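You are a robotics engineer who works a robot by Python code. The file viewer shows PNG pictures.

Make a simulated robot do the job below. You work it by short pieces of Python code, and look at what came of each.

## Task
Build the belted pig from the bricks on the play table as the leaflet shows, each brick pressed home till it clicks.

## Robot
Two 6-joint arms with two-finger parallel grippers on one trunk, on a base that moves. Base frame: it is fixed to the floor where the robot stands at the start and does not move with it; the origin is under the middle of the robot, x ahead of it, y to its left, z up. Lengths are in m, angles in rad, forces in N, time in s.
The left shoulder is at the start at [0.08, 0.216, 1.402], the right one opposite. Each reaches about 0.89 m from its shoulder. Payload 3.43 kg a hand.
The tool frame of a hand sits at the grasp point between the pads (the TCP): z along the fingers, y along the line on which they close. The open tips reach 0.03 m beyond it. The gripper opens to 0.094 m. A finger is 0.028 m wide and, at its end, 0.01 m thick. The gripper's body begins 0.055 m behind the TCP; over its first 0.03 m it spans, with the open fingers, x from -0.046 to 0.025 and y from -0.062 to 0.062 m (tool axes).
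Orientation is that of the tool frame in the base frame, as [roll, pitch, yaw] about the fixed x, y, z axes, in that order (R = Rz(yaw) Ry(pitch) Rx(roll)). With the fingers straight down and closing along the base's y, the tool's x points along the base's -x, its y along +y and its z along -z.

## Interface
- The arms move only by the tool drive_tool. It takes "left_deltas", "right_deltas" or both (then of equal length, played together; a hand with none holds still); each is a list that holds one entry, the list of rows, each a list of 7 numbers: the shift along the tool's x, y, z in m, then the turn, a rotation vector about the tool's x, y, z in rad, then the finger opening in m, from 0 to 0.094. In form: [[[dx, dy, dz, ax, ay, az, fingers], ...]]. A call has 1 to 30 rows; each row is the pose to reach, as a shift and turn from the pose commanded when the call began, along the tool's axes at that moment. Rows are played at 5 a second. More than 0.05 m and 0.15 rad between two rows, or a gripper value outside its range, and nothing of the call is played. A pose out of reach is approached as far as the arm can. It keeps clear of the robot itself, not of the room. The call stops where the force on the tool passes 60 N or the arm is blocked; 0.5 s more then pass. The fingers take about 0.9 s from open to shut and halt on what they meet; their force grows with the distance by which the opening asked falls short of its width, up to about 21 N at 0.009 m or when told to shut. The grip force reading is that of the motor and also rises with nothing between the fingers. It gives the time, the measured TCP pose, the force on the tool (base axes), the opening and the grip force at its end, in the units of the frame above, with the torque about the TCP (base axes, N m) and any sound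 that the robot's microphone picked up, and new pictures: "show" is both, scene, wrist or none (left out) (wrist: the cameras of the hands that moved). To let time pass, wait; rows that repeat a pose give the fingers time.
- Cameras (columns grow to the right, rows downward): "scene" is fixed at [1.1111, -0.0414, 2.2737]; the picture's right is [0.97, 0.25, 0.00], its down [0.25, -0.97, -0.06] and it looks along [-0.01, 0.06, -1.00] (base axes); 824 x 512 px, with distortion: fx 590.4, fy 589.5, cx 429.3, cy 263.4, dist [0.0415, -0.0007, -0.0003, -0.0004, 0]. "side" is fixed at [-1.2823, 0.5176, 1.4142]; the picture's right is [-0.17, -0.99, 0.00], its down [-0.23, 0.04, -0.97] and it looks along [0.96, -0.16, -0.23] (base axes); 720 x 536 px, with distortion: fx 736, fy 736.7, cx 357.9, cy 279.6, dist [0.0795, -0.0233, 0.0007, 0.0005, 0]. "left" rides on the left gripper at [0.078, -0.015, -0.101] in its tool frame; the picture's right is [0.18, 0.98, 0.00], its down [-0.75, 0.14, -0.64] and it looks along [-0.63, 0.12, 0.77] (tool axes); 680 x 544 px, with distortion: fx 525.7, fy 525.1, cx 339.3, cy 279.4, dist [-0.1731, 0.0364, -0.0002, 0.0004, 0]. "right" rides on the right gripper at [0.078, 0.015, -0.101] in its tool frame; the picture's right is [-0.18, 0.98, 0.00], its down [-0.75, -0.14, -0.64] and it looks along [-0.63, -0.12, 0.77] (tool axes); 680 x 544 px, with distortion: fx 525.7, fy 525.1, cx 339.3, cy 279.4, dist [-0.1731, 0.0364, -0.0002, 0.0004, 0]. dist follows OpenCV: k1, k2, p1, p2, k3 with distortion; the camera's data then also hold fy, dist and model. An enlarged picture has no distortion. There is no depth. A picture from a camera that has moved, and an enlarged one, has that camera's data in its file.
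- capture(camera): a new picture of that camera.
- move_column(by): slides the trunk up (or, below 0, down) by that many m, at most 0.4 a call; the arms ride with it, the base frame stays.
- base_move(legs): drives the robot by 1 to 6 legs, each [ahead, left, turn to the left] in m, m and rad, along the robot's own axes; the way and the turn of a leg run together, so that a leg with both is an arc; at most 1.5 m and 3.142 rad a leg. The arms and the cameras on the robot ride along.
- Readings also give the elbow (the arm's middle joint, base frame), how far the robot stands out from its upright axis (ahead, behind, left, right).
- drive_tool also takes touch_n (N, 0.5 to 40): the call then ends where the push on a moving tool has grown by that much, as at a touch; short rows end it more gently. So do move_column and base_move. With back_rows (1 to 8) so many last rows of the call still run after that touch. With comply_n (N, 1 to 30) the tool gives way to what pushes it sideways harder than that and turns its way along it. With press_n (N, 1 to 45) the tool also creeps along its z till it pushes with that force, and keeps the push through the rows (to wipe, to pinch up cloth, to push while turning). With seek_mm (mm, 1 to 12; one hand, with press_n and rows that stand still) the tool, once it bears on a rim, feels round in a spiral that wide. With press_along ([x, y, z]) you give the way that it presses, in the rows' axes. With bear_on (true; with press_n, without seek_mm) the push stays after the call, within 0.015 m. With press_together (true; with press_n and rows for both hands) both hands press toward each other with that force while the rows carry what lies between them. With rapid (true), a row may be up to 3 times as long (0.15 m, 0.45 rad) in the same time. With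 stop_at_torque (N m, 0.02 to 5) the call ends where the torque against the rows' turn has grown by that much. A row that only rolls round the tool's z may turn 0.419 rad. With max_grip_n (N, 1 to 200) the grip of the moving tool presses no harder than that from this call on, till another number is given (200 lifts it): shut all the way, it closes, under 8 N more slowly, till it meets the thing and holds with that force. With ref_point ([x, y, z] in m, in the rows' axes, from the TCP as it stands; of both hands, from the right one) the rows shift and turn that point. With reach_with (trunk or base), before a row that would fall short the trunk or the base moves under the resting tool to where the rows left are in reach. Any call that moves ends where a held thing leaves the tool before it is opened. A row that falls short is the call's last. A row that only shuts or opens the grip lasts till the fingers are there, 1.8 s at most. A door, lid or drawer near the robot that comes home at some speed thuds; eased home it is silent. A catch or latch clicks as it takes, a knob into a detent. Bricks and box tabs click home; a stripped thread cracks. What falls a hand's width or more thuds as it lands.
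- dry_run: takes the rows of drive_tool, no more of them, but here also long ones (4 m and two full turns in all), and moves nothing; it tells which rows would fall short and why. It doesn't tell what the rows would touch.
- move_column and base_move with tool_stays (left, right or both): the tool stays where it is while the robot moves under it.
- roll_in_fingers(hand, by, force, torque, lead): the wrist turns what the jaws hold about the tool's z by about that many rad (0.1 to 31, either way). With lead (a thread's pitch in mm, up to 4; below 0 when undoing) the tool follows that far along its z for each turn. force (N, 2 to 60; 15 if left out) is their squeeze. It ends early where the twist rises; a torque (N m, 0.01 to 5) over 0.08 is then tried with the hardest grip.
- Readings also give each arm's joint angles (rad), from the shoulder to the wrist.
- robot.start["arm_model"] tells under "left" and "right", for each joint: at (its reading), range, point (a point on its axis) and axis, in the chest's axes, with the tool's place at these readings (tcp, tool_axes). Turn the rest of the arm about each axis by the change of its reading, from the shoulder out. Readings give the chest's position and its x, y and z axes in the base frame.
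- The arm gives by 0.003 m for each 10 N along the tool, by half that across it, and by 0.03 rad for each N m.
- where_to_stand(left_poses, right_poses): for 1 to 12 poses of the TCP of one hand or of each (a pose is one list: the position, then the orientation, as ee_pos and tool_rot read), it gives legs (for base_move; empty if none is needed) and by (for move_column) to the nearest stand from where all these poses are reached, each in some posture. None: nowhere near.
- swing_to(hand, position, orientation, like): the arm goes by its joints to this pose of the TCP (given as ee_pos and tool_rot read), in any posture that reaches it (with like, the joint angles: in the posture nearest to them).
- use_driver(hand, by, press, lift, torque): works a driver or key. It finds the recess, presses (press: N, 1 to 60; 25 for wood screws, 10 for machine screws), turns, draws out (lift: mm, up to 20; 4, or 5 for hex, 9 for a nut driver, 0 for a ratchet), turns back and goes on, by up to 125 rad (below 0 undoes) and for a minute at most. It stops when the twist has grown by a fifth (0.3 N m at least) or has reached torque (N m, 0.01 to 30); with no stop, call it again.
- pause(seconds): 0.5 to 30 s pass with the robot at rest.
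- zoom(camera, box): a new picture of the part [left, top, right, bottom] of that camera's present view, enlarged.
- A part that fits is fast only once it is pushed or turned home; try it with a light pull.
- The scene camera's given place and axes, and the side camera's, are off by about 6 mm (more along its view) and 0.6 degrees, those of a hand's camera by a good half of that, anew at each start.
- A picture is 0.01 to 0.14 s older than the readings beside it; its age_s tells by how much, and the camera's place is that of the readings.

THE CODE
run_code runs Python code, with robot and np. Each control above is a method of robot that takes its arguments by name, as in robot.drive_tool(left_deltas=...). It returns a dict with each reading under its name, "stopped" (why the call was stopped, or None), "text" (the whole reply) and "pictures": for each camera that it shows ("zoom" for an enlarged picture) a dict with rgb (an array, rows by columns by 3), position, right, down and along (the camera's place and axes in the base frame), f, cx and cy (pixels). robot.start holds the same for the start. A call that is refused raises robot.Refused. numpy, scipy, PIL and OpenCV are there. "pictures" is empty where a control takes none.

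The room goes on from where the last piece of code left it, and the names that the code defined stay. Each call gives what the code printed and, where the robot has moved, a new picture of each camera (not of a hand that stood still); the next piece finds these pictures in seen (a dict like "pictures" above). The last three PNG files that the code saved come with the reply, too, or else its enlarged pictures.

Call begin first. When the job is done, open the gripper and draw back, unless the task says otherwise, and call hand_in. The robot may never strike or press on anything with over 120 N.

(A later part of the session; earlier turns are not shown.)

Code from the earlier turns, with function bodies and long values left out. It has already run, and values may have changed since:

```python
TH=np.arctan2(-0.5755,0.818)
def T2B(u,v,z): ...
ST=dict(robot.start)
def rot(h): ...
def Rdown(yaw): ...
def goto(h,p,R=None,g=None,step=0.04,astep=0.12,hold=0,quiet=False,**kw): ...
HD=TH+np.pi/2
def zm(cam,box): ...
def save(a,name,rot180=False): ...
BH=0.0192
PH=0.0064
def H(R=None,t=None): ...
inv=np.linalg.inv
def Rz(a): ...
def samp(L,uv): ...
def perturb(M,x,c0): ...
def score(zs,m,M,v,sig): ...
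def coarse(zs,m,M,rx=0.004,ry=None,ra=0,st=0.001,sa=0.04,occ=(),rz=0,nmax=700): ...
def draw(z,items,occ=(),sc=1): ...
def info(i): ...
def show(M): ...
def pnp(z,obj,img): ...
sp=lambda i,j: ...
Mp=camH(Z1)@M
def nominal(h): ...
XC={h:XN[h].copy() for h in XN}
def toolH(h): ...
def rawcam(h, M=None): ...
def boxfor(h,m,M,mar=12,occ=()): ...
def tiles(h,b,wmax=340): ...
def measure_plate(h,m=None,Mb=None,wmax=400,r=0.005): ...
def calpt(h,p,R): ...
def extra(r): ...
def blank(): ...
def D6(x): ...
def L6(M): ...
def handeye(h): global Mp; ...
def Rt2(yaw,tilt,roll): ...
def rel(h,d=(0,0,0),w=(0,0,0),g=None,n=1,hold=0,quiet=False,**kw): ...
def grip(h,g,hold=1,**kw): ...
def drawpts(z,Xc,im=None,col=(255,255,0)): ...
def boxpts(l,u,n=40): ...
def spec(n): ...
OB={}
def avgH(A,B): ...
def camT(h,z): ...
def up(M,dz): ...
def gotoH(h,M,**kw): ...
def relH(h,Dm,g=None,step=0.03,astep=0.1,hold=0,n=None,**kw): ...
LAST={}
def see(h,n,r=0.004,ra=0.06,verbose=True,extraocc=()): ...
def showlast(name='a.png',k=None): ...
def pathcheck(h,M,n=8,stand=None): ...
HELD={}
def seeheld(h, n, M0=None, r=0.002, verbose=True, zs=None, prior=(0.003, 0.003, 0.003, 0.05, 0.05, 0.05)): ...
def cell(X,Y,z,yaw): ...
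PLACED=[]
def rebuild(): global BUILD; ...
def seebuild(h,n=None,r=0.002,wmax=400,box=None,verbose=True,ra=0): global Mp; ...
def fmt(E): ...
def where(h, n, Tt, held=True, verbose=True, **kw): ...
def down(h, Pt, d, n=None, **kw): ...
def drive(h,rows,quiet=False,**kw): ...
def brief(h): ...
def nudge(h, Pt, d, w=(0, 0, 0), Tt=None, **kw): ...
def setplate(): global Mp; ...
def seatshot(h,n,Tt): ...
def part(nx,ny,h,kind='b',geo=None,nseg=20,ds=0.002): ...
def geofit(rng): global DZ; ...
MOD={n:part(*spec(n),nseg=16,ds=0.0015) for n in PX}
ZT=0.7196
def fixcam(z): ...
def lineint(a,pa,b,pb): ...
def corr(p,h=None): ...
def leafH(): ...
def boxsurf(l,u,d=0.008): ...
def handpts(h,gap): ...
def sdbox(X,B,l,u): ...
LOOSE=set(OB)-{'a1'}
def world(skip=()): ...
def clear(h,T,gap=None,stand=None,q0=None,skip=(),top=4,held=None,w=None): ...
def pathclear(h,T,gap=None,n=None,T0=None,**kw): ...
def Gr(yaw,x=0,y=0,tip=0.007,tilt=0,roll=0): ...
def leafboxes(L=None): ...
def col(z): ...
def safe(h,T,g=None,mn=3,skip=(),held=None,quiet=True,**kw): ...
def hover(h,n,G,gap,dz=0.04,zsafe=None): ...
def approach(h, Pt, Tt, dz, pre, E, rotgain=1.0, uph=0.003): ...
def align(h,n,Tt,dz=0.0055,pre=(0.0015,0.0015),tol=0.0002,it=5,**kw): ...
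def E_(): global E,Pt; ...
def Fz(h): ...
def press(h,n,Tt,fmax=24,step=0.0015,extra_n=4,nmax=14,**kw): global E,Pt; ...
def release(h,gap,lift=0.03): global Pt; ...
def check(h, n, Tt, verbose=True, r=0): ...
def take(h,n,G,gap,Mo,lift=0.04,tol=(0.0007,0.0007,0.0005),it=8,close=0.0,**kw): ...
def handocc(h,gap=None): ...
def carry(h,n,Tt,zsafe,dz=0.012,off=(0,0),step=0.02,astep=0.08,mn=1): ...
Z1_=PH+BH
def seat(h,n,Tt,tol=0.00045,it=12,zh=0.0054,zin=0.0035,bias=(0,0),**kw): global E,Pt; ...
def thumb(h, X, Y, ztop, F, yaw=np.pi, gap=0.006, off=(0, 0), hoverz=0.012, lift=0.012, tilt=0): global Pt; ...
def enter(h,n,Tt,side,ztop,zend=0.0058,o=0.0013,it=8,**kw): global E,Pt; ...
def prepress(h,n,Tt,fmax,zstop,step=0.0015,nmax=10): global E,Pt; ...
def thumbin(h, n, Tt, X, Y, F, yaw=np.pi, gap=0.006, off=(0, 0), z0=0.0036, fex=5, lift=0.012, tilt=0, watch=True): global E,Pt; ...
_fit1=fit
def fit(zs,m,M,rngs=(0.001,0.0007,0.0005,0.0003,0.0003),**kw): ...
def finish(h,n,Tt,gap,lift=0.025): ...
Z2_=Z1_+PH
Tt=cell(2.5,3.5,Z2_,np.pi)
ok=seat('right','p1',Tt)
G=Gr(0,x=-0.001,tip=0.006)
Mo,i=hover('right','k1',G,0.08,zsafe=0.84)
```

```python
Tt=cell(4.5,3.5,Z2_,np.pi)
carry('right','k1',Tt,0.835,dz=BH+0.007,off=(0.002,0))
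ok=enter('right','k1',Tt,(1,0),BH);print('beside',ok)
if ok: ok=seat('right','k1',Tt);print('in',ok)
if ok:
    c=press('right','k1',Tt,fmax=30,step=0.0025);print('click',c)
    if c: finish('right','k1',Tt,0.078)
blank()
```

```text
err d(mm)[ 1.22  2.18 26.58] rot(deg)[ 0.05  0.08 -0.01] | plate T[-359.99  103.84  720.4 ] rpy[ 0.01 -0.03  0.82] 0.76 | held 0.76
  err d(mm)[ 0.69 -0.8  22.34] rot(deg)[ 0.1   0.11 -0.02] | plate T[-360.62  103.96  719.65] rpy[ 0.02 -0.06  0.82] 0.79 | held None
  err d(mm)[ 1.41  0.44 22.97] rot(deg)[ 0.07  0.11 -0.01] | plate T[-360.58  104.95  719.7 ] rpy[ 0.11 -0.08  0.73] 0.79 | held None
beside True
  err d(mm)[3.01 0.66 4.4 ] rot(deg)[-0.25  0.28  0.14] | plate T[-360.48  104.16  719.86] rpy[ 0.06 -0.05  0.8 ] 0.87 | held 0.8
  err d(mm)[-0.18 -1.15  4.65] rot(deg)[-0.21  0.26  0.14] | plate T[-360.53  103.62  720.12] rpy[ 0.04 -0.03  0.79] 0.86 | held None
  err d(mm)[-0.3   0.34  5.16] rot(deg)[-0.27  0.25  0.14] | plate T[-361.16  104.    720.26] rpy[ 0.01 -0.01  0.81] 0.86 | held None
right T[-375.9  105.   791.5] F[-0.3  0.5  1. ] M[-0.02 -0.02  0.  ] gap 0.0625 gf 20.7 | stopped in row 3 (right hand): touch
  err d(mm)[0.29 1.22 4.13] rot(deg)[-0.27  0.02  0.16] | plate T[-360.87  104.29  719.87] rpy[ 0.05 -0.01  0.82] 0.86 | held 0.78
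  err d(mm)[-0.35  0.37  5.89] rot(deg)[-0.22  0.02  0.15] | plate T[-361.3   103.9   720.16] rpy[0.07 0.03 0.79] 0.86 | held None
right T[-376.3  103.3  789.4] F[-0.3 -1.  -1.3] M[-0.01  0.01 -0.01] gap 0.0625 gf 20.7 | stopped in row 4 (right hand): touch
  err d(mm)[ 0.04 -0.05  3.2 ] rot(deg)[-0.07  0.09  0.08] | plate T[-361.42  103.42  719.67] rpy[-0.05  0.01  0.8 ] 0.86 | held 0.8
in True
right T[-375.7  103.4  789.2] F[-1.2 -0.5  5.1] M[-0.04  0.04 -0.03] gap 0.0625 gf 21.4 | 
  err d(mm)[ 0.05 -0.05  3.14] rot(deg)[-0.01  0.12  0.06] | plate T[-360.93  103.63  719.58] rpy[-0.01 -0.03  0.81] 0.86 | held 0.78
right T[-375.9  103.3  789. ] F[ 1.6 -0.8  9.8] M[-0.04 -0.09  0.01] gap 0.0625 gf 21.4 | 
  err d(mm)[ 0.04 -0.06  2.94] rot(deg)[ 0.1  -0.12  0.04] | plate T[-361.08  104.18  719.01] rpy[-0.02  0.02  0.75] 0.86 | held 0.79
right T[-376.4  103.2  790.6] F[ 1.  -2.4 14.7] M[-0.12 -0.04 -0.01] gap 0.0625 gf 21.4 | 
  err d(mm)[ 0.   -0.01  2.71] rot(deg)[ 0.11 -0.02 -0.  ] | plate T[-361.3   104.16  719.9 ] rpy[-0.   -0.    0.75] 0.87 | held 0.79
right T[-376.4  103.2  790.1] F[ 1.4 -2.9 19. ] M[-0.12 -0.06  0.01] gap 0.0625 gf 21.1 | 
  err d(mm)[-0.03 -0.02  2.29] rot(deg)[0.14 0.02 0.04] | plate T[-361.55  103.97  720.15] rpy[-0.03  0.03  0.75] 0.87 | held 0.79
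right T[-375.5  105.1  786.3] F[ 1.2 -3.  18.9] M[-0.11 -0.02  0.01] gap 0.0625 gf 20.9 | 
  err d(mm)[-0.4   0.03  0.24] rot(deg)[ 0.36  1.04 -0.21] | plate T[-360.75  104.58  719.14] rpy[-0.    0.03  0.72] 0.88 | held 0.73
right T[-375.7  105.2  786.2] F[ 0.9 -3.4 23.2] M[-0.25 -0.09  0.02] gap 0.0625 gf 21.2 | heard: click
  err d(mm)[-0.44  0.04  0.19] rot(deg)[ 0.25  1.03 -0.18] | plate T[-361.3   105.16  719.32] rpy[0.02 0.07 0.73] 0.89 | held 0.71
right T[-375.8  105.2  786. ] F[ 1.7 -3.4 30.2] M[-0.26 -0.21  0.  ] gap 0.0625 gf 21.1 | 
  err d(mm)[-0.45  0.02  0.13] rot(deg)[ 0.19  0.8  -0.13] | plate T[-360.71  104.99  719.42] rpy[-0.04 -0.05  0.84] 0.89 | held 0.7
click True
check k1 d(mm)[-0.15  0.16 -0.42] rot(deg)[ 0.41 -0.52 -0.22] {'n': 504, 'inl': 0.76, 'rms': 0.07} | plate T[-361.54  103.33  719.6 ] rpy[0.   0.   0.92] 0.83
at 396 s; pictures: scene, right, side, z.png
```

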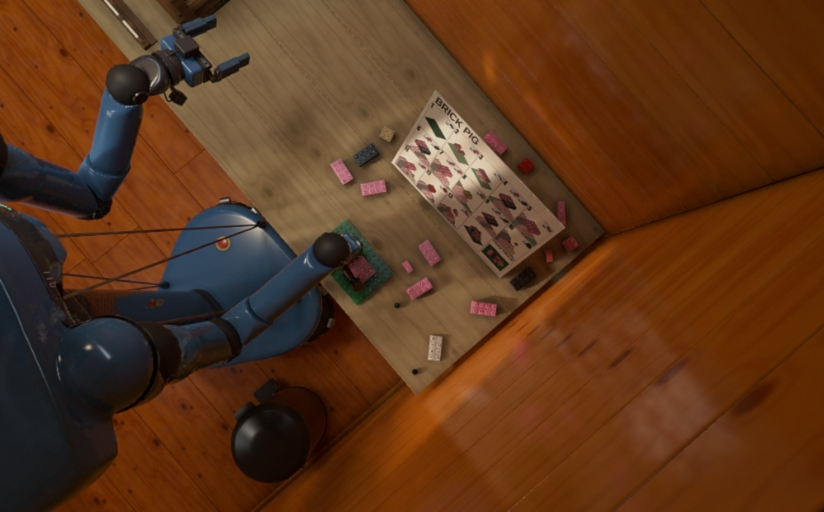

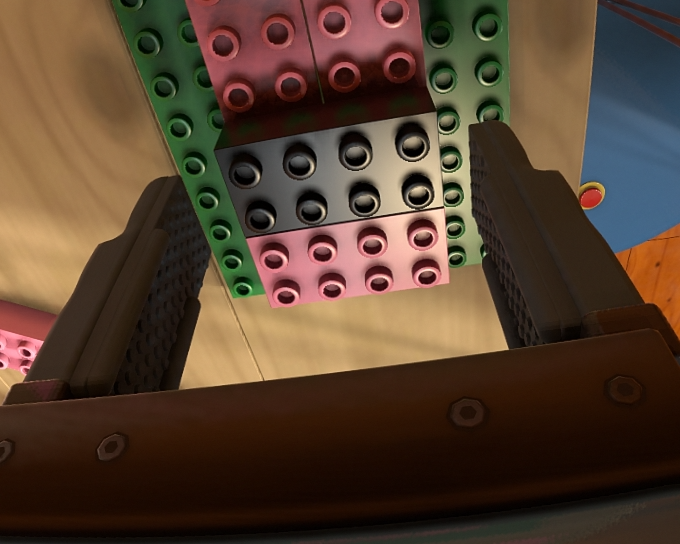

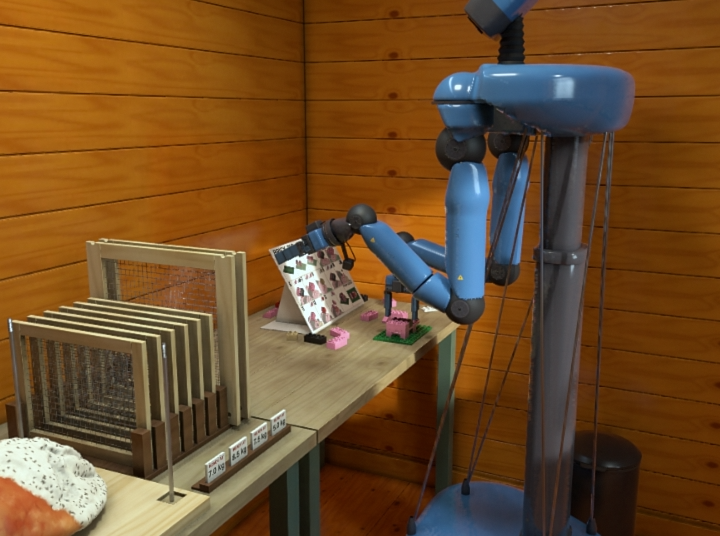

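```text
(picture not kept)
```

```python
G=Gr(-np.pi/2,tip=0.0085)
Mo,i=hover('right','p5',G,0.046,zsafe=0.84)
assert i['inl']>0.6
take('right','p5',G,0.046,Mo,tol=(0.0008,0.0008,0.001))
Tt=cell(7.5,4.5,Z2_,-np.pi/2)
carry('right','p5',Tt,0.835,dz=BH+0.007,off=(0.002,0))
ok=enter('right','p5',Tt,(1,0),BH,zend=0.0065);print('beside',ok)
if ok: ok=seat('right','p5',Tt);print('in',ok)
if ok:
    c=press('right','p5',Tt,fmax=29,step=0.0025);print('click',c)
    if c: finish('right','p5',Tt,0.044)
blank()
```

```text
see p5 T[-192.23  193.15  718.65] rpy[  0.    0.  171.6] {'n': 480, 'inl': 0.73, 'rms': 0.06}
clear 0.0 [(8.8, 'finger', 'table'), (11.8, 'finger', 's1'), (41.4, 'finger', 'plate')]
  grasp err d(mm)[-0.39 -0.59 -0.47] rot(deg)[-0.39  0.21  0.01] 0.8 3
right T[-193.   193.2  759.1] F[ 0.1 -0.2  0.9] M[-0.01  0.03  0.01] gap 0.0306 gf 21.1 | 
held p5 tip in part [-0.38  0.07  8.45] tool z in part [-0.19 -0.32] look yaw -89.96 {'n': 389, 'inl': 0.89, 'rms': 0.064}
  err d(mm)[ 2.75 -0.34 26.64] rot(deg)[ 0.12  0.36 -0.25] | plate T[-361.11  103.88  719.2 ] rpy[ 0.01 -0.08  0.93] 0.8 | held 0.9
  err d(mm)[ 1.55  1.23 22.63] rot(deg)[ 0.17 -0.23  0.11] | plate T[-361.45  103.57  720.01] rpy[0.03 0.06 0.92] 0.88 | held None
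  err d(mm)[ 1.76 -0.22 22.36] rot(deg)[ 0.17 -0.19  0.09] | plate T[-360.92  104.22  719.89] rpy[0.08 0.01 0.95] 0.87 | held None
beside True
  err d(mm)[1.17 0.63 7.  ] rot(deg)[ 0.08 -0.2   0.13] | plate T[-361.88  104.45  720.39] rpy[ 0.02 -0.01  0.9 ] 0.87 | held 0.9
  err d(mm)[ 0.18 -0.26  6.39] rot(deg)[ 0.1  -0.21  0.12] | plate T[-361.09  103.33  720.24] rpy[0.06 0.03 0.95] 0.85 | held None
right T[-330.2  120.7  794.4] F[ 0.3 -0.2  0.5] M[ 0.04  0.01 -0.02] gap 0.0306 gf 20.8 | stopped in row 5 (right hand): touch
  err d(mm)[ 0.08 -0.16  3.52] rot(deg)[ 0.05 -0.23  0.02] | plate T[-361.75  104.55  720.42] rpy[ 0.07 -0.    1.02] 0.87 | held 0.9
in True
right T[-328.5  119.4  793.9] F[-0.3 -0.3  5. ] M[-0.   -0.01 -0.03] gap 0.0306 gf 20.4 | 
  err d(mm)[ 0.08 -0.15  3.5 ] rot(deg)[ 0.14 -0.22 -0.  ] | plate T[-360.41  102.62  720.02] rpy[ 0.04 -0.02  1.  ] 0.86 | held 0.9
right T[-328.7  119.5  793.7] F[ 1.  -1.4 10.1] M[-0.07  0.03  0.  ] gap 0.0306 gf 21.0 | 
  err d(mm)[ 0.08 -0.15  3.32] rot(deg)[ 0.1  -0.31  0.  ] | plate T[-360.57  102.74  720.04] rpy[0.04 0.03 1.01] 0.87 | held 0.9
right T[-328.7  119.5  793.5] F[ 0.6 -2.3 14.1] M[-0.11 -0.02  0.01] gap 0.0306 gf 20.6 | 
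  err d(mm)[ 0.1  -0.16  3.16] rot(deg)[ 0.17 -0.32 -0.01] | plate T[-360.56  102.74  720.03] rpy[-0.    0.    0.98] 0.87 | held 0.9
right T[-328.5  119.7  790.5] F[-2.6 -2.3 16.7] M[-0.1   0.08 -0.01] gap 0.0306 gf 20.7 | 
  err d(mm)[ 0.12 -0.15  0.97] rot(deg)[ 0.2  -0.12  0.02] | plate T[-360.97  103.14  720.36] rpy[0.04 0.07 0.93] 0.86 | held 0.87
right T[-329.7  119.5  791.3] F[-0.7 -3.6 22.1] M[-0.19  0.15  0.02] gap 0.0306 gf 21.0 | heard: click
  err d(mm)[ 0.07 -0.11  0.23] rot(deg)[ 0.07 -0.11  0.03] | plate T[-361.56  102.55  719.91] rpy[-0.02  0.01  1.03] 0.87 | held 0.89
right T[-329.7  119.5  791. ] F[ 1.1 -3.8 25.7] M[-0.15  0.08  0.01] gap 0.0306 gf 20.9 | 
  err d(mm)[ 0.08 -0.14  0.17] rot(deg)[-0.09  0.02  0.02] | plate T[-361.46  103.14  719.88] rpy[0.02 0.02 1.05] 0.86 | held 0.86
click True
check p5 d(mm)[ 0.02 -0.07 -0.03] rot(deg)[ 0.06 -0.15 -0.  ] {'n': 481, 'inl': 0.88, 'rms': 0.068} | plate T[-361.57  103.95  719.6 ] rpy[0.   0.   1.08] 0.88
at 431 s; pictures: scene, right, side, z.png
```

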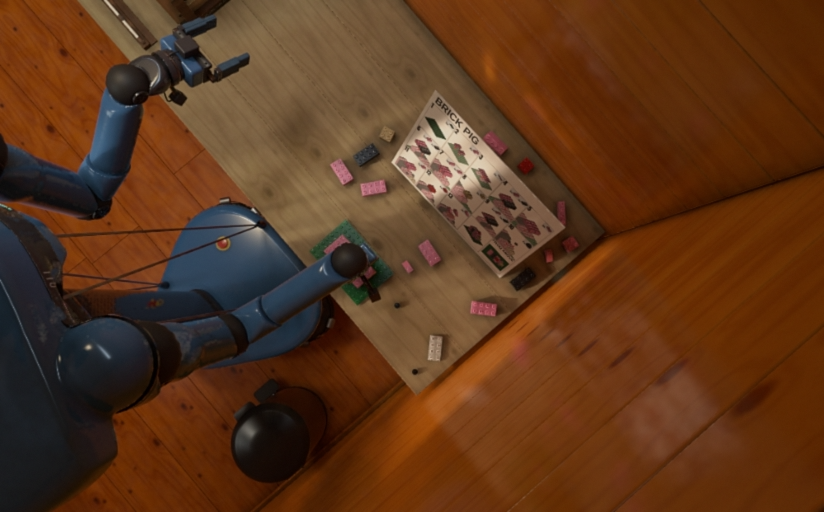

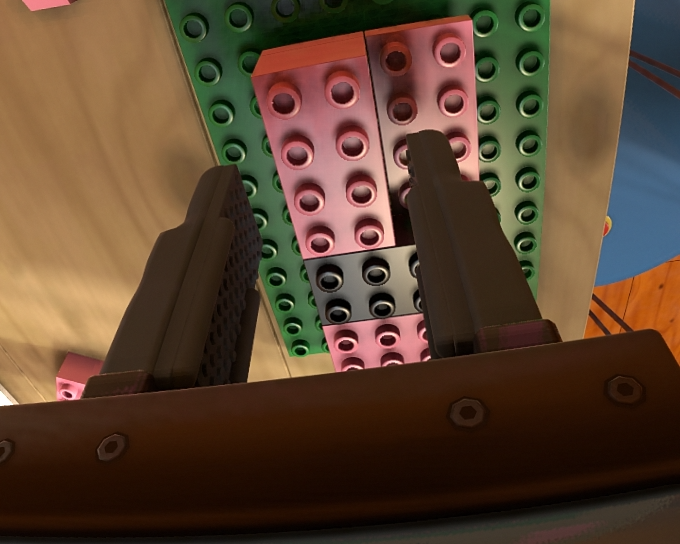

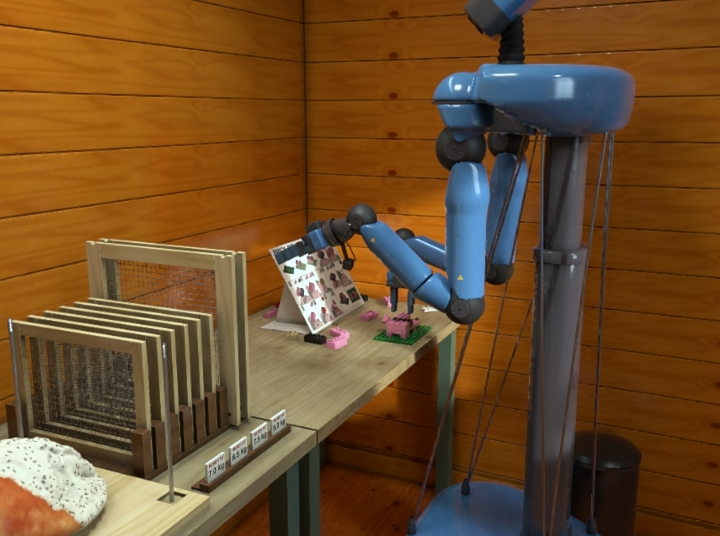

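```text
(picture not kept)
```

```python
G=Gr(np.pi/2,tip=BH+0.0018)
Mo,i=hover('right','p4',G,0.038,zsafe=0.845)
assert i['inl']>0.6
take('right','p4',G,0.038,Mo,lift=0.016,tol=(0.0007,0.0007,0.0004),max_grip_n=12)
Tt=cell(7.5,2.5,Z2_,np.pi/2)
carry('right','p4',Tt,0.85,dz=BH+0.008,off=(0.002,-0.002),step=0.015,astep=0.06)
ok=enter('right','p4',Tt,(1,-1),BH,zend=0.0065,o=0.0016);print('beside',ok)
if ok: ok=seat('right','p4',Tt);print('in',ok)
blank()
```

```text
see p4 T[-246.68  273.68  719.28] rpy[ 0.    0.   83.27] {'n': 463, 'inl': 0.88, 'rms': 0.063}
clear 0.0 [(21.3, 'finger', 'table'), (29.7, 'finger', 's1'), (64.1, 'finger', 'leaflet')]
  grasp err d(mm)[-0.34 -0.79 -0.73] rot(deg)[-0.14 -0.03 -0.16] 0.92 7
right T[-246.3  273.6  770.7] F[-0.  -0.3  0.5] M[-0.03 -0.03 -0.04] gap 0.0248 gf 12.8 | 
held p4 tip in part [ 0.32 -0.22 20.92] tool z in part [ 0.45 -0.03] look yaw 89.82 {'n': 342, 'inl': 0.87, 'rms': 0.06}
right T[-297.1  152.9  848.3] F[ 0.  -0.4  0.1] M[ 0.01 -0.04  0.01] gap 0.0095 gf 0.0 | stopped in row 11 (right hand): the held thing left the tool; the commanded pose is now the measured one
  err d(mm)[-1.08 -3.32 29.92] rot(deg)[0.66 0.34 1.39] | plate T[-361.8   103.54  720.47] rpy[0.03 0.02 1.02] 0.69 | held 0.34
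  err d(mm)[ 1.19 -0.3  22.78] rot(deg)[-0.1   0.32 -0.06] | plate T[-361.25  104.03  719.57] rpy[ 0.1  -0.04  1.05] 0.77 | held None
  err d(mm)[ 1.88 -0.91 22.59] rot(deg)[-0.05  0.31 -0.03] | plate T[-361.29  102.77  719.87] rpy[ 0.06 -0.02  1.03] 0.76 | held None
beside True
  err d(mm)[ 2.92 -0.13  2.8 ] rot(deg)[ 0.75 -2.07 -0.24] | plate T[-361.12  102.77  720.71] rpy[ 0.01 -0.06  1.07] 0.78 | held 0.64
  err d(mm)[-0.04 -0.47  5.15] rot(deg)[ 0.08 -0.8  -0.22] | plate T[-361.15  102.81  719.66] rpy[0.04 0.02 0.95] 0.79 | held None
  err d(mm)[-0.74  0.15  5.75] rot(deg)[ 0.04 -0.1  -0.23] | plate T[-361.75  102.85  719.1 ] rpy[-0.08 -0.01  1.06] 0.79 | held None
  err d(mm)[0.18 0.26 5.4 ] rot(deg)[ 0.03 -0.09 -0.24] | plate T[-361.16  102.69  719.78] rpy[-0.12 -0.02  1.04] 0.79 | held None
  err d(mm)[ 0.8 -0.2  3.2] rot(deg)[0.31 0.66 0.03] | plate T[-361.71  103.29  719.68] rpy[-0.04  0.04  1.07] 0.78 | held 0.63
  err d(mm)[0.28 0.52 5.48] rot(deg)[0.35 0.19 0.39] | plate T[-361.02  103.41  719.73] rpy[-0.02  0.06  1.02] 0.78 | held None
  err d(mm)[ 0.51 -0.22  5.7 ] rot(deg)[ 0.35  0.23 -0.13] | plate T[-360.34  103.37  720.39] rpy[-0.    0.    1.02] 0.79 | held None
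  err d(mm)[ 0.4  -0.07  5.73] rot(deg)[ 0.35  0.22 -0.11] | plate T[-360.23  103.33  720.41] rpy[0.   0.   1.01] 0.78 | held None
  err d(mm)[-0.92 -0.15  3.37] rot(deg)[ 0.43  1.29 -0.03] | plate T[-361.25  103.16  719.39] rpy[0.   0.05 1.01] 0.78 | held 0.62
  err d(mm)[-0.41  0.18  5.79] rot(deg)[ 0.48  0.57 -0.03] | plate T[-361.43  102.89  719.18] rpy[-0.07 -0.03  0.94] 0.78 | held None
  err d(mm)[ 0.62 -0.07  3.06] rot(deg)[ 0.47  1.05 -0.13] | plate T[-361.45  102.99  719.2 ] rpy[-0.06  0.03  1.01] 0.77 | held 0.69
  err d(mm)[ 0.02 -0.73  5.32] rot(deg)[ 0.19 -0.04 -0.11] | plate T[-361.48  102.99  719.39] rpy[-0.    0.01  1.04] 0.78 | held None
  err d(mm)[1.19 0.7  5.53] rot(deg)[ 0.16 -0.02 -0.12] | plate T[-360.97  102.76  720.24] rpy[ 0.01 -0.    0.97] 0.79 | held None
in False
at 465 s; pictures: scene, right, side, z.png
```

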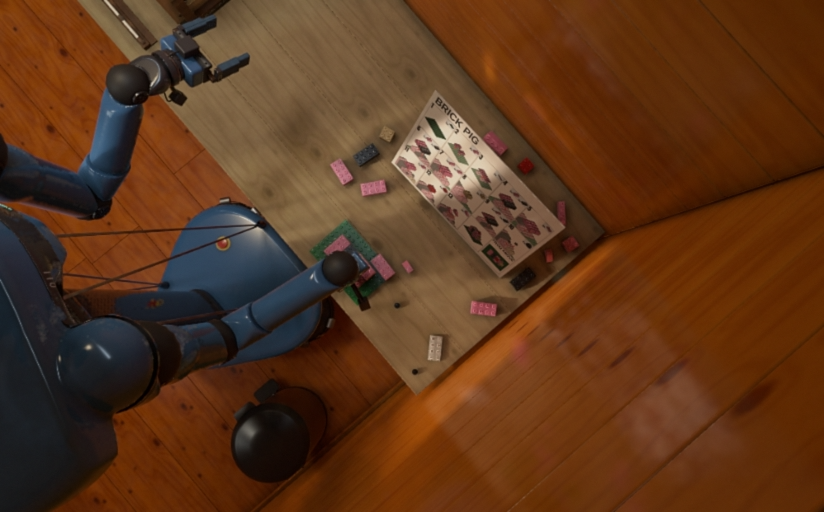

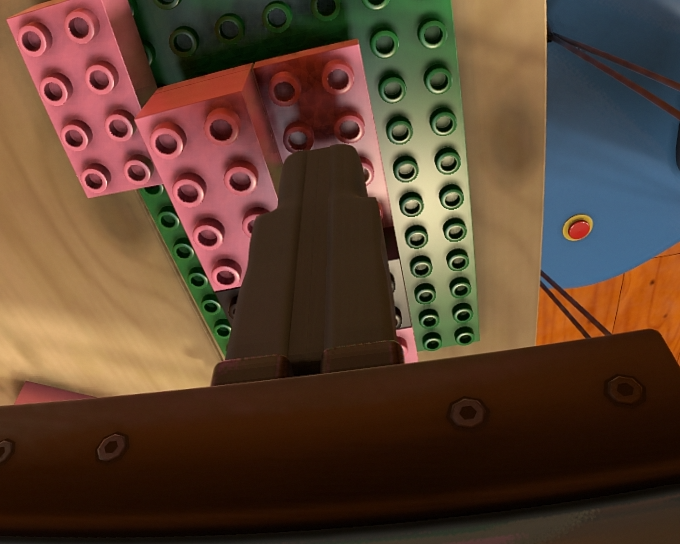

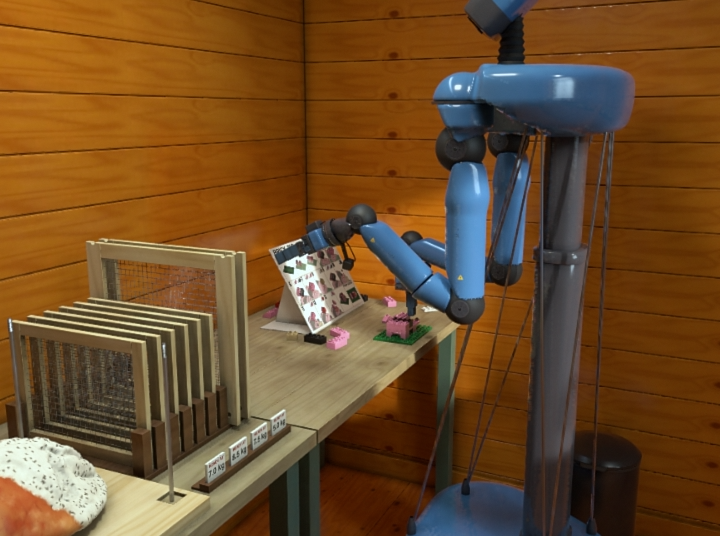

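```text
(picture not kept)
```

```python
_drive=drive
def drive(h,rows,quiet=False,**kw):
    r=_drive(h,rows,quiet=quiet,**kw)
    if r['stopped'] and ('left the tool' in r['stopped'] or 'blocked' in r['stopped'] or '60' in r['stopped']): raise RuntimeError(r['stopped'])
    return r
_where=where
def where(h,n,Tt,held=True,**kw):
    assert ST[h+'_grasp_force']>3 and ST[h+'_finger_gap']>0.005,'nothing held'
    return _where(h,n,Tt,held=held,**kw)
rel('right',(0,0,-0.04),n=3,quiet=True);grip('right',0.094,quiet=True,max_grip_n=200)
goto('right',T2B(-0.33,0.17,0.85),Rdown(HD+np.pi/2-0.3),quiet=True,hold=1)
a=zm('scene',[340,225,430,305]);b=zm('side',[365,300,445,355]);c=zm('right',[100,0,560,330])
```

```text
at 469 s; pictures: scene, right, side, 1292_zoom.png, 1293_zoom.png, 1294_zoom.png
```

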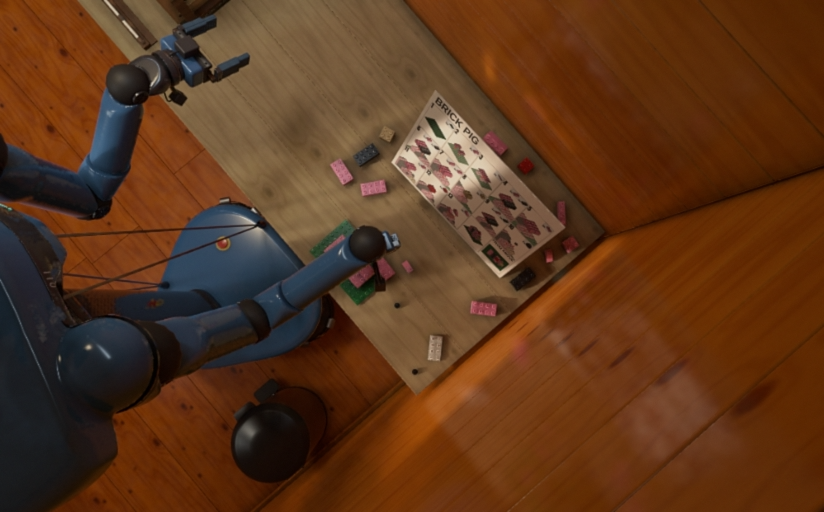

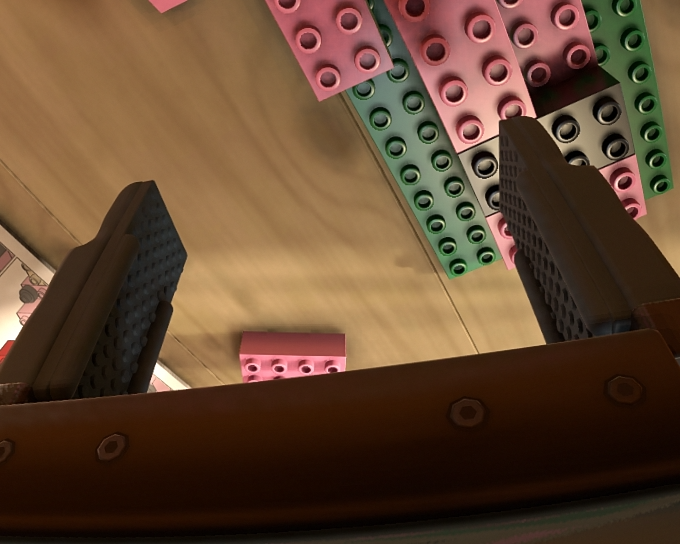

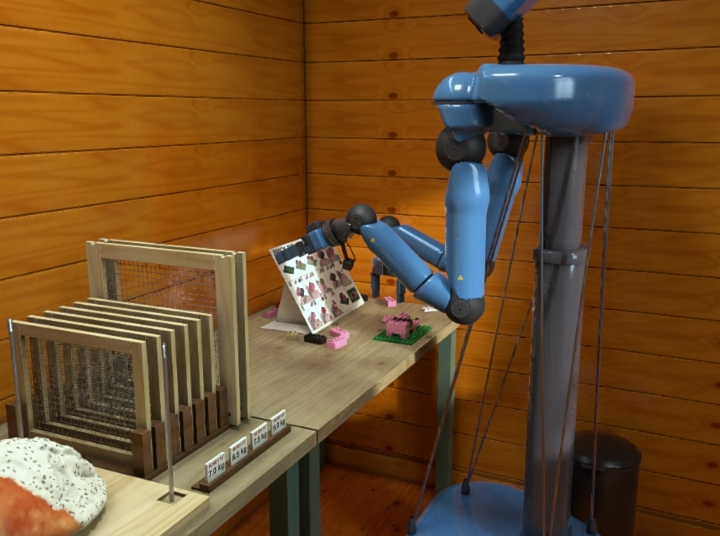

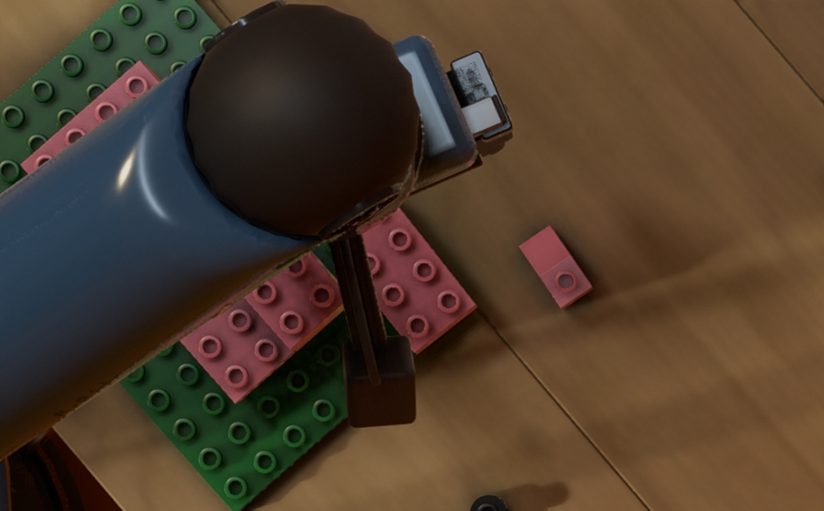

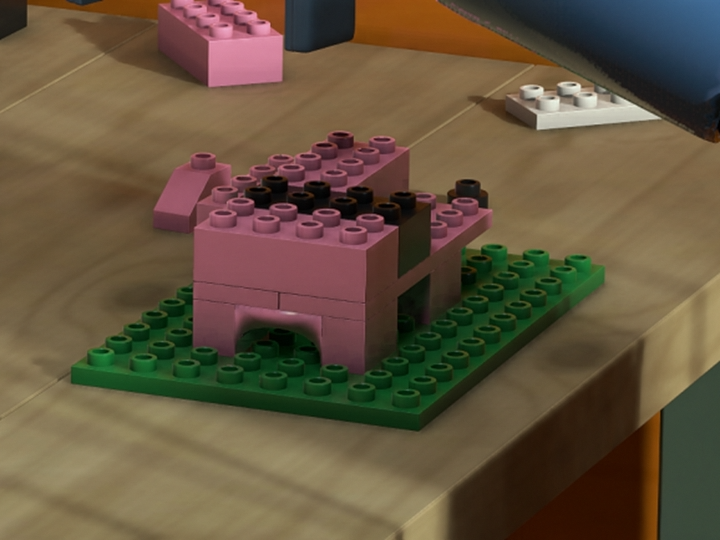

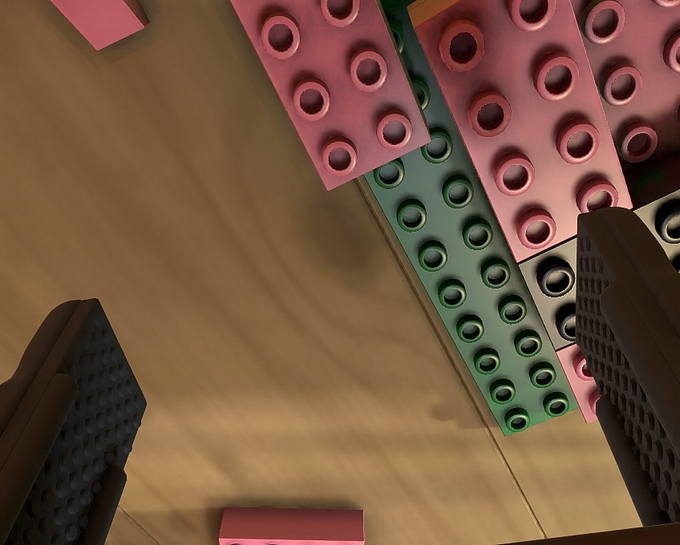

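```python
zt=BH+0.004
M=pnp(c,[(-.008,.024,zt),(-.008,.008,zt),(-.008,-.008,zt),(.008,.024,zt),(.008,.008,zt),(.008,-.008,zt),(-.0158,.0318,BH),(.0158,.0318,BH)],[(339,158),(310,101),(280,37),(393,131),(368,71),(340,5),(328,190),(430,141)])
print(show(camT('right',c)@M))
M=pnp(c,[(.008,.024,zt),(.008,.008,zt),(.008,-.008,zt),(-.008,.024,zt),(-.008,.008,zt),(-.008,-.008,zt),(.0158,.0318,BH),(-.0158,.0318,BH)],[(339,158),(310,101),(280,37),(393,131),(368,71),(340,5),(328,190),(430,141)])
print(show(camT('right',c)@M))
M,i=fit([c],MOD['p4'],M);OB['p4']=camT('right',c)@M;print(show(OB['p4']),info(i),'in plate',inv(Mp)@OB['p4'][:,3])
save(draw(c,[(MOD['p4'],M)]),'a.png')
```

```text
T[-290.14  151.82  761.9 ] rpy[155.84  18.01 -97.3 ]
T[-297.61  158.12  727.77] rpy[ 0.61  0.96 87.97]
T[-297.04  157.67  729.96] rpy[ 0.12  1.26 87.93] {'n': 283, 'inl': 0.86, 'rms': 0.06} in plate [0.0651 0.0537 0.0104 1.    ]
at 469 s; pictures: a.png
```

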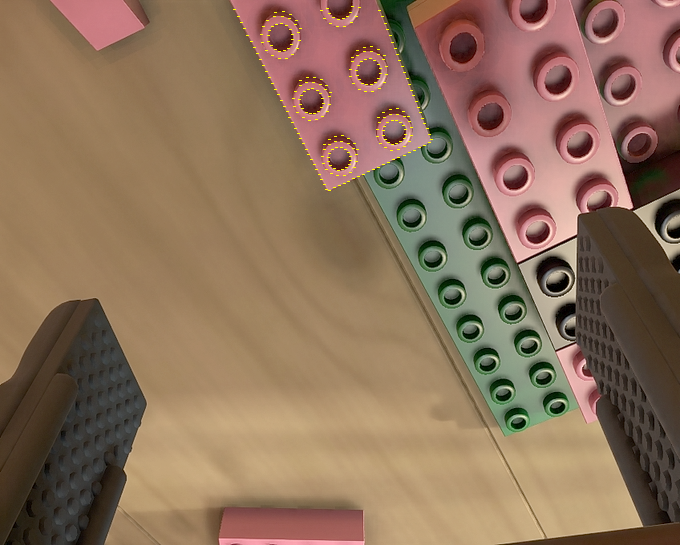

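```python
ZB={}
def see(h,n,r=0.004,ra=0.06,verbose=True,extraocc=()):
    m=MOD[n];occ=handocc(h)+list(extraocc);M=inv(toolH(h)@XC[h])@OB[n]
    zs=tiles(h,boxfor(h,m,M,18+r*2500,occ),330);C=camT(h,zs[0]);M=inv(C)@OB[n]
    rnd=m['size'][3]=='r'
    M,b=coarse(zs,m,M,r,ra=0 if (rnd or r<=0.002) else ra,sa=0.03,st=0.001,occ=occ)
    M,i=fit(zs,m,M,dof=(0,1,2) if rnd else (0,1,2,5),occ=occ,rngs=(0.0015,0.001,0.001,0.0007,0.0005,0.0003,0.0003),prior=[.01,.01,.001,1,1,.1])
    Ob=C@M;yw=np.arctan2(Ob[1,0],Ob[0,0]);OB[n]=H(Rz(yw),[Ob[0,3],Ob[1,3],ZB.get(n,ZT)])
    LAST.update(zs=zs,items=[(m,M)],occ=occ)
    if verbose:print('see',n,show(Ob),info(i))
    return XC[h]@M,i
def putdown(h,n,Tb,gap,zsafe=0.84,lift=0.04):
    hd=(n,HELD[h]);Tg=up(Tb,0.004)@inv(HELD[h]);T0=toolH(h)
    if T0[2,3]<zsafe-0.005: safe(h,up(T0,zsafe-T0[2,3]),mn=-5,step=0.025)
    safe(h,up(Tg,max(0,zsafe-Tg[2,3])),held=hd,mn=5,step=0.03,astep=0.1);safe(h,Tg,held=hd,mn=1,hold=1,step=0.02)
    r=rel(h,rot(h).T@[0,0,-0.008],n=10,touch_n=2,quiet=True)
    Ob=toolH(h)@HELD[h];OB[n]=H(Rz(np.arctan2(Ob[1,0],Ob[0,0])),[Ob[0,3],Ob[1,3],ZT]);ZB.pop(n,None);LOOSE.add(n)
    grip(h,gap,hold=1,quiet=True);rel(h,rot(h).T@[0,0,lift],n=3,hold=1,quiet=True)
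def TB(u,v,yawdeg): return H(Rz(TH+np.radians(yawdeg)),T2B(u,v,ZT))
ZB['p4']=ZT+0.0104;OB['p4']=H(Rz(TH+np.radians(87.93)),OB['p4'][:3,3]);LOOSE.add('p4')
G=Gr(0,x=0.001,tip=0.006)
Mo,i=hover('right','p4',G,0.08,dz=0.05,zsafe=0.85)
assert i['inl']>0.6
take('right','p4',G,0.08,Mo,tol=(0.001,0.001,0.001),max_grip_n=200)
putdown('right','p4',TB(-0.185,0.20,90),0.08);blank()
```

```text
see p4 T[-296.35  157.67  730.37] rpy[ 0.    0.   87.63] {'n': 503, 'inl': 0.82, 'rms': 0.075}
clear 0.0 [(6.3, 'finger', 'plate'), (10.3, 'finger', 'pig-p5'), (11.3, 'finger', 'pig-a2')]
  grasp err d(mm)[-0.24 -0.45  0.53] rot(deg)[ 0.15  0.24 -0.13] 0.75 1
right T[-298.1  158.8  766.6] F[-0.4 -0.2  0.5] M[ 0.    0.   -0.04] gap 0.0626 gf 20.9 | 
held p4 tip in part [ 0.93 -0.31  6.16] tool z in part [0.77 0.01] look yaw 0.11 {'n': 460, 'inl': 0.9, 'rms': 0.062}
right T[-186.7  203.3  756.3] F[0.5 0.1 0.1] M[ 0.03 -0.    0.04] gap 0.0626 gf 20.7 | stopped in row 6 (right hand): touch
at 487 s; pictures: scene, right, side, z.png
```

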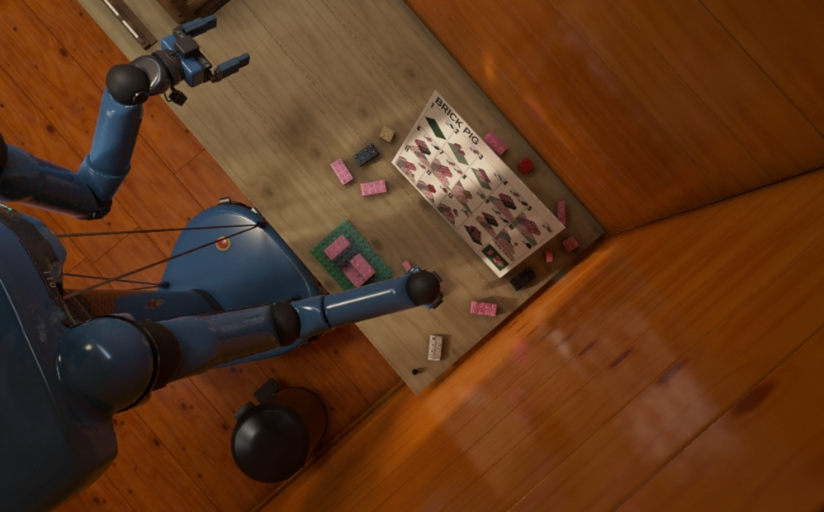

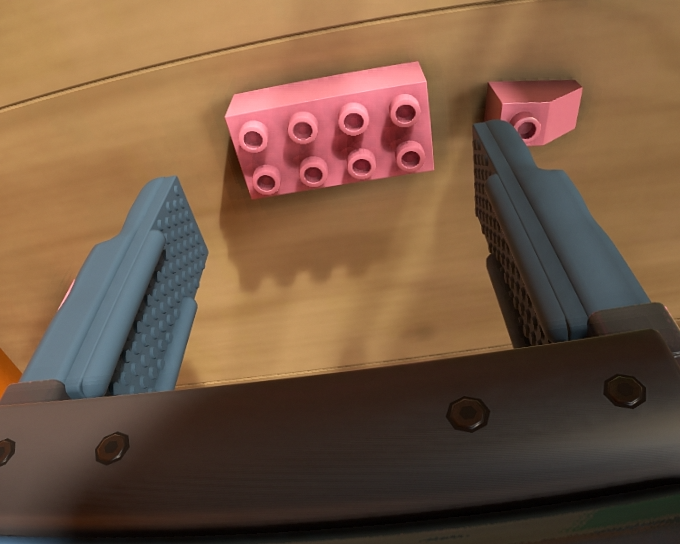

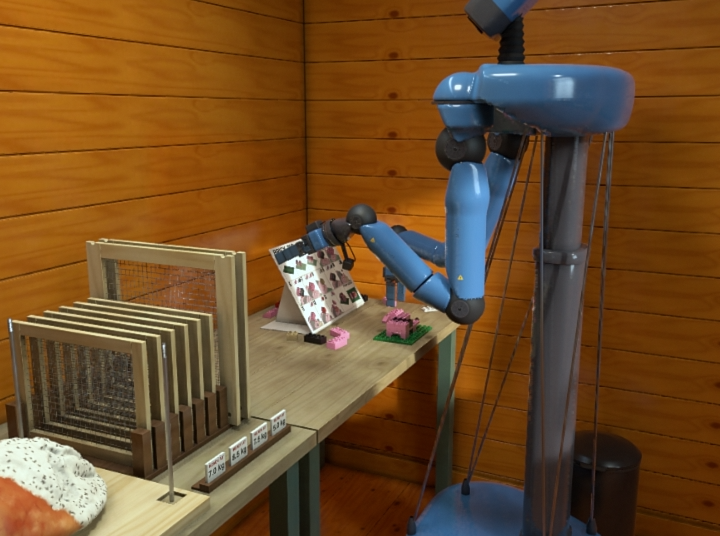

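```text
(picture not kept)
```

```python
G=Gr(np.pi/2,tip=BH+0.0006)
Mo,i=hover('right','p4',G,0.038,dz=0.025)
take('right','p4',G,0.038,Mo,lift=0.005,tol=(0.0007,0.0007,0.0004),max_grip_n=200)
for k in range(4):
    rows=[[0.008*np.sin(j*np.pi/5),0.008*(1-np.cos(j*np.pi/5))*0.5,0,0,0,0.1*np.sin(j*np.pi/10),0.0] for j in range(1,21)]
    drive('right',[[float(x) for x in r] for r in rows],quiet=True);print(ST['clock'],ST['right_finger_gap'],end=' ');seeheld('right','p4',r=0)
blank()
```

```text
see p4 T[-186.44  202.71  719.95] rpy[ 0.    0.   90.06] {'n': 483, 'inl': 0.93, 'rms': 0.051}
clear 0.0 [(20.1, 'finger', 'table'), (39.5, 'finger', 's1'), (44.0, 'finger', 'r1')]
  grasp err d(mm)[ 0.31 -0.34  0.36] rot(deg)[ 0.01 -0.1  -0.37] 0.86 0
right T[-186.7  202.1  770.5] F[0.  0.2 0.3] M[0.01 0.01 0.01] gap 0.0245 gf 21.0 | 
held p4 tip in part [ 0.4  -0.48 19.72] tool z in part [0.42 0.31] look yaw 89.89 {'n': 332, 'inl': 0.84, 'rms': 0.07}
498.5 0.0245 held p4 tip in part [ 0.4  -0.47 19.7 ] tool z in part [0.44 0.27] look yaw 89.91 {'n': 332, 'inl': 0.83, 'rms': 0.07}
503.0 0.0245 held p4 tip in part [ 0.4  -0.48 19.71] tool z in part [0.41 0.31] look yaw 89.91 {'n': 332, 'inl': 0.83, 'rms': 0.068}
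507.5 0.0245 held p4 tip in part [ 0.4  -0.48 19.71] tool z in part [0.42 0.28] look yaw 89.92 {'n': 332, 'inl': 0.83, 'rms': 0.068}
511.9 0.0245 held p4 tip in part [ 0.4  -0.47 19.7 ] tool z in part [0.43 0.28] look yaw 89.92 {'n': 332, 'inl': 0.86, 'rms': 0.071}
at 512 s; pictures: scene, right, side, z.png
```

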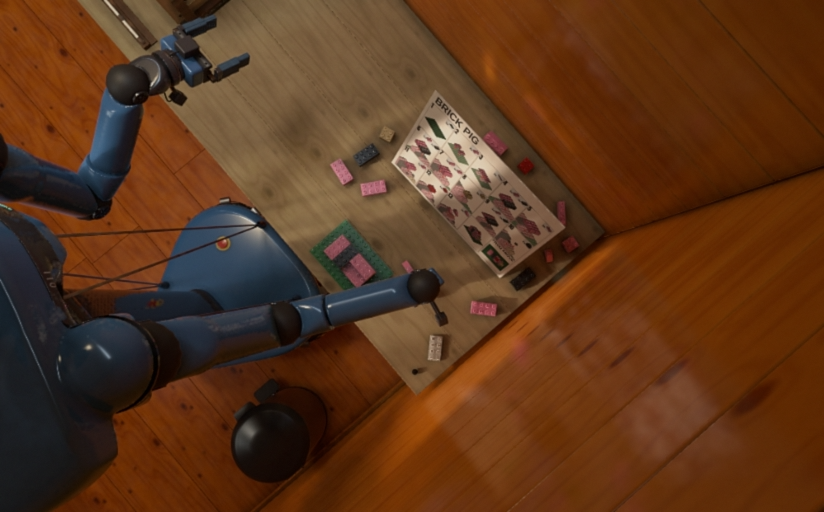

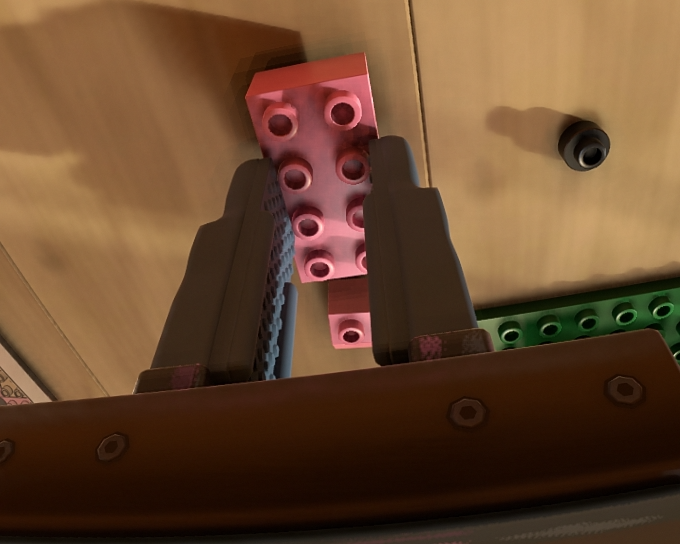

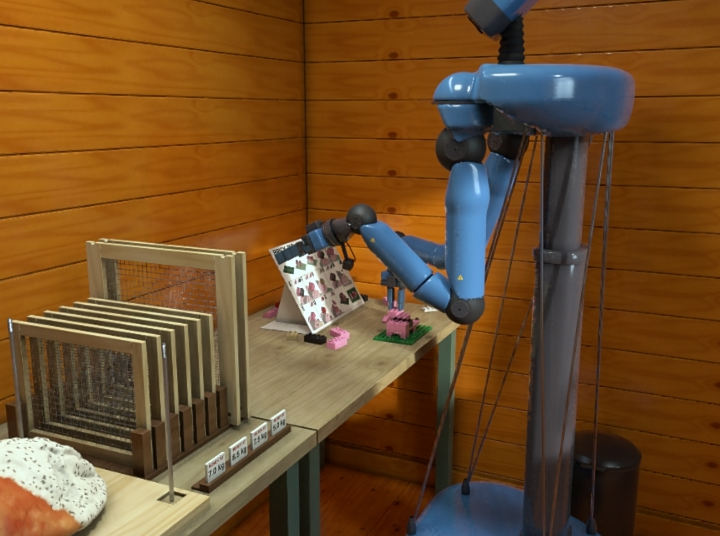

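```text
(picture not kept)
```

```python
hd=('p4',HELD['right'])
Ta=Mp@H(None,[0.075,-0.004,0.010])@Tt@inv(HELD['right'])
T0=toolH('right');safe('right',up(T0,Ta[2,3]-T0[2,3]),mn=-5,step=0.008)
safe('right',Ta,held=hd,step=0.01,astep=0.04,quiet=False);seeheld('right','p4',r=0)
safe('right',Mp@H(None,[0.004,-0.004,0.010])@Tt@inv(HELD['right']),held=hd,step=0.008,mn=1,hold=1,quiet=False)
Pt,E=where('right','p4',Tt)
ok=seat('right','p4',Tt,zh=0.0058);print('in',ok);blank()
```

```text
clear [(12.0, 'held', 'pig-p5'), (15.0, 'held', 'pig-l2'), (15.5, 'held', 'pigstuds-l2')]
right T[-253.9   83.9  812. ] F[ 0.9  0.9 -0.3] M[-0.01  0.    0.01] gap 0.0245 gf 20.8 | 
held p4 tip in part [ 0.27 -0.63 20.14] tool z in part [0.18 0.11] look yaw 89.83 {'n': 334, 'inl': 0.87, 'rms': 0.075}
clear [(4.3, 'held', 'pig-p5'), (4.4, 'held', 'pig-k1'), (6.3, 'held', 'pigstuds-l2')]
right T[-326.4   83.3  811. ] F[ 0.2 -0.2  0. ] M[ 0.02  0.01 -0.02] gap 0.0245 gf 21.6 | 
  err d(mm)[ 2.52 -3.83  8.87] rot(deg)[-0.11  0.13 -0.02] | plate T[-361.63  102.65  719.95] rpy[-0.06  0.05  1.  ] 0.86 | held 0.86
  err d(mm)[ 2.52 -3.86  8.88] rot(deg)[-0.15  0.14 -0.01] | plate T[-361.64  102.65  719.95] rpy[-0.06  0.05  0.99] 0.85 | held 0.87
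  err d(mm)[1.04 0.3  6.45] rot(deg)[-0.22  0.2   0.02] | plate T[-361.42  103.44  719.67] rpy[ 0.05 -0.05  0.98] 0.83 | held None
  err d(mm)[ 0.34 -0.47  5.98] rot(deg)[-0.15  0.19 -0.01] | plate T[-361.27  102.74  720.02] rpy[0.06 0.04 0.98] 0.84 | held None
  err d(mm)[ 0.36 -0.34  5.94] rot(deg)[-0.14  0.19 -0.02] | plate T[-361.23  102.7   720.11] rpy[0.05 0.04 1.  ] 0.86 | held None
right T[-329.1   88.1  805.2] F[ 0.2 -1.   0.7] M[0.01 0.02 0.03] gap 0.0245 gf 20.3 | stopped in row 5 (right hand): touch
  err d(mm)[ 0.08 -0.18  3.58] rot(deg)[-0.51  0.09  0.08] | plate T[-361.28  103.27  719.72] rpy[-0.05 -0.02  0.93] 0.86 | held 0.88
in True
at 522 s; pictures: scene, right, side, z.png
```

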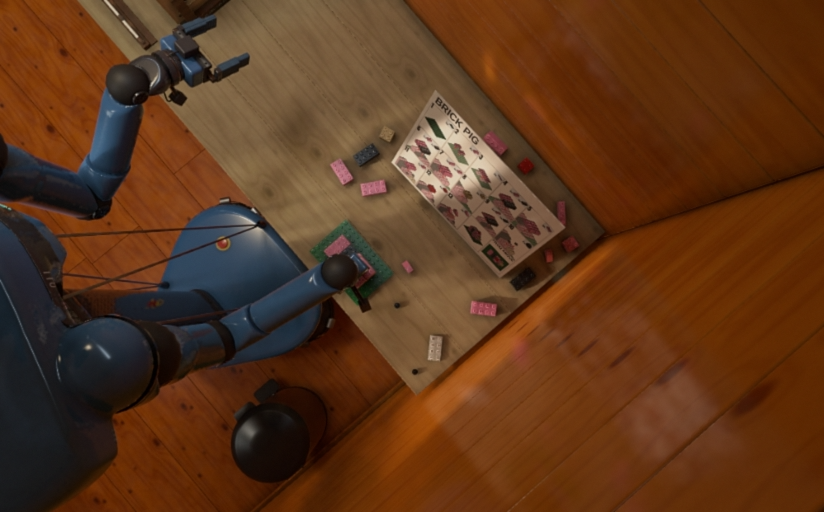

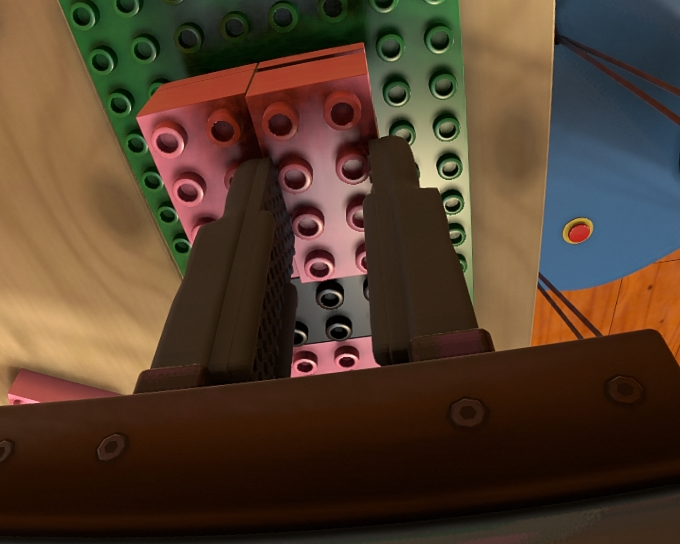

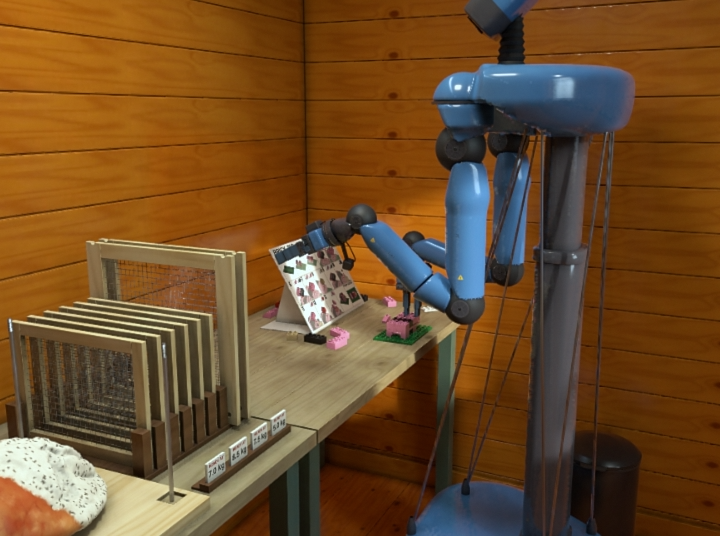

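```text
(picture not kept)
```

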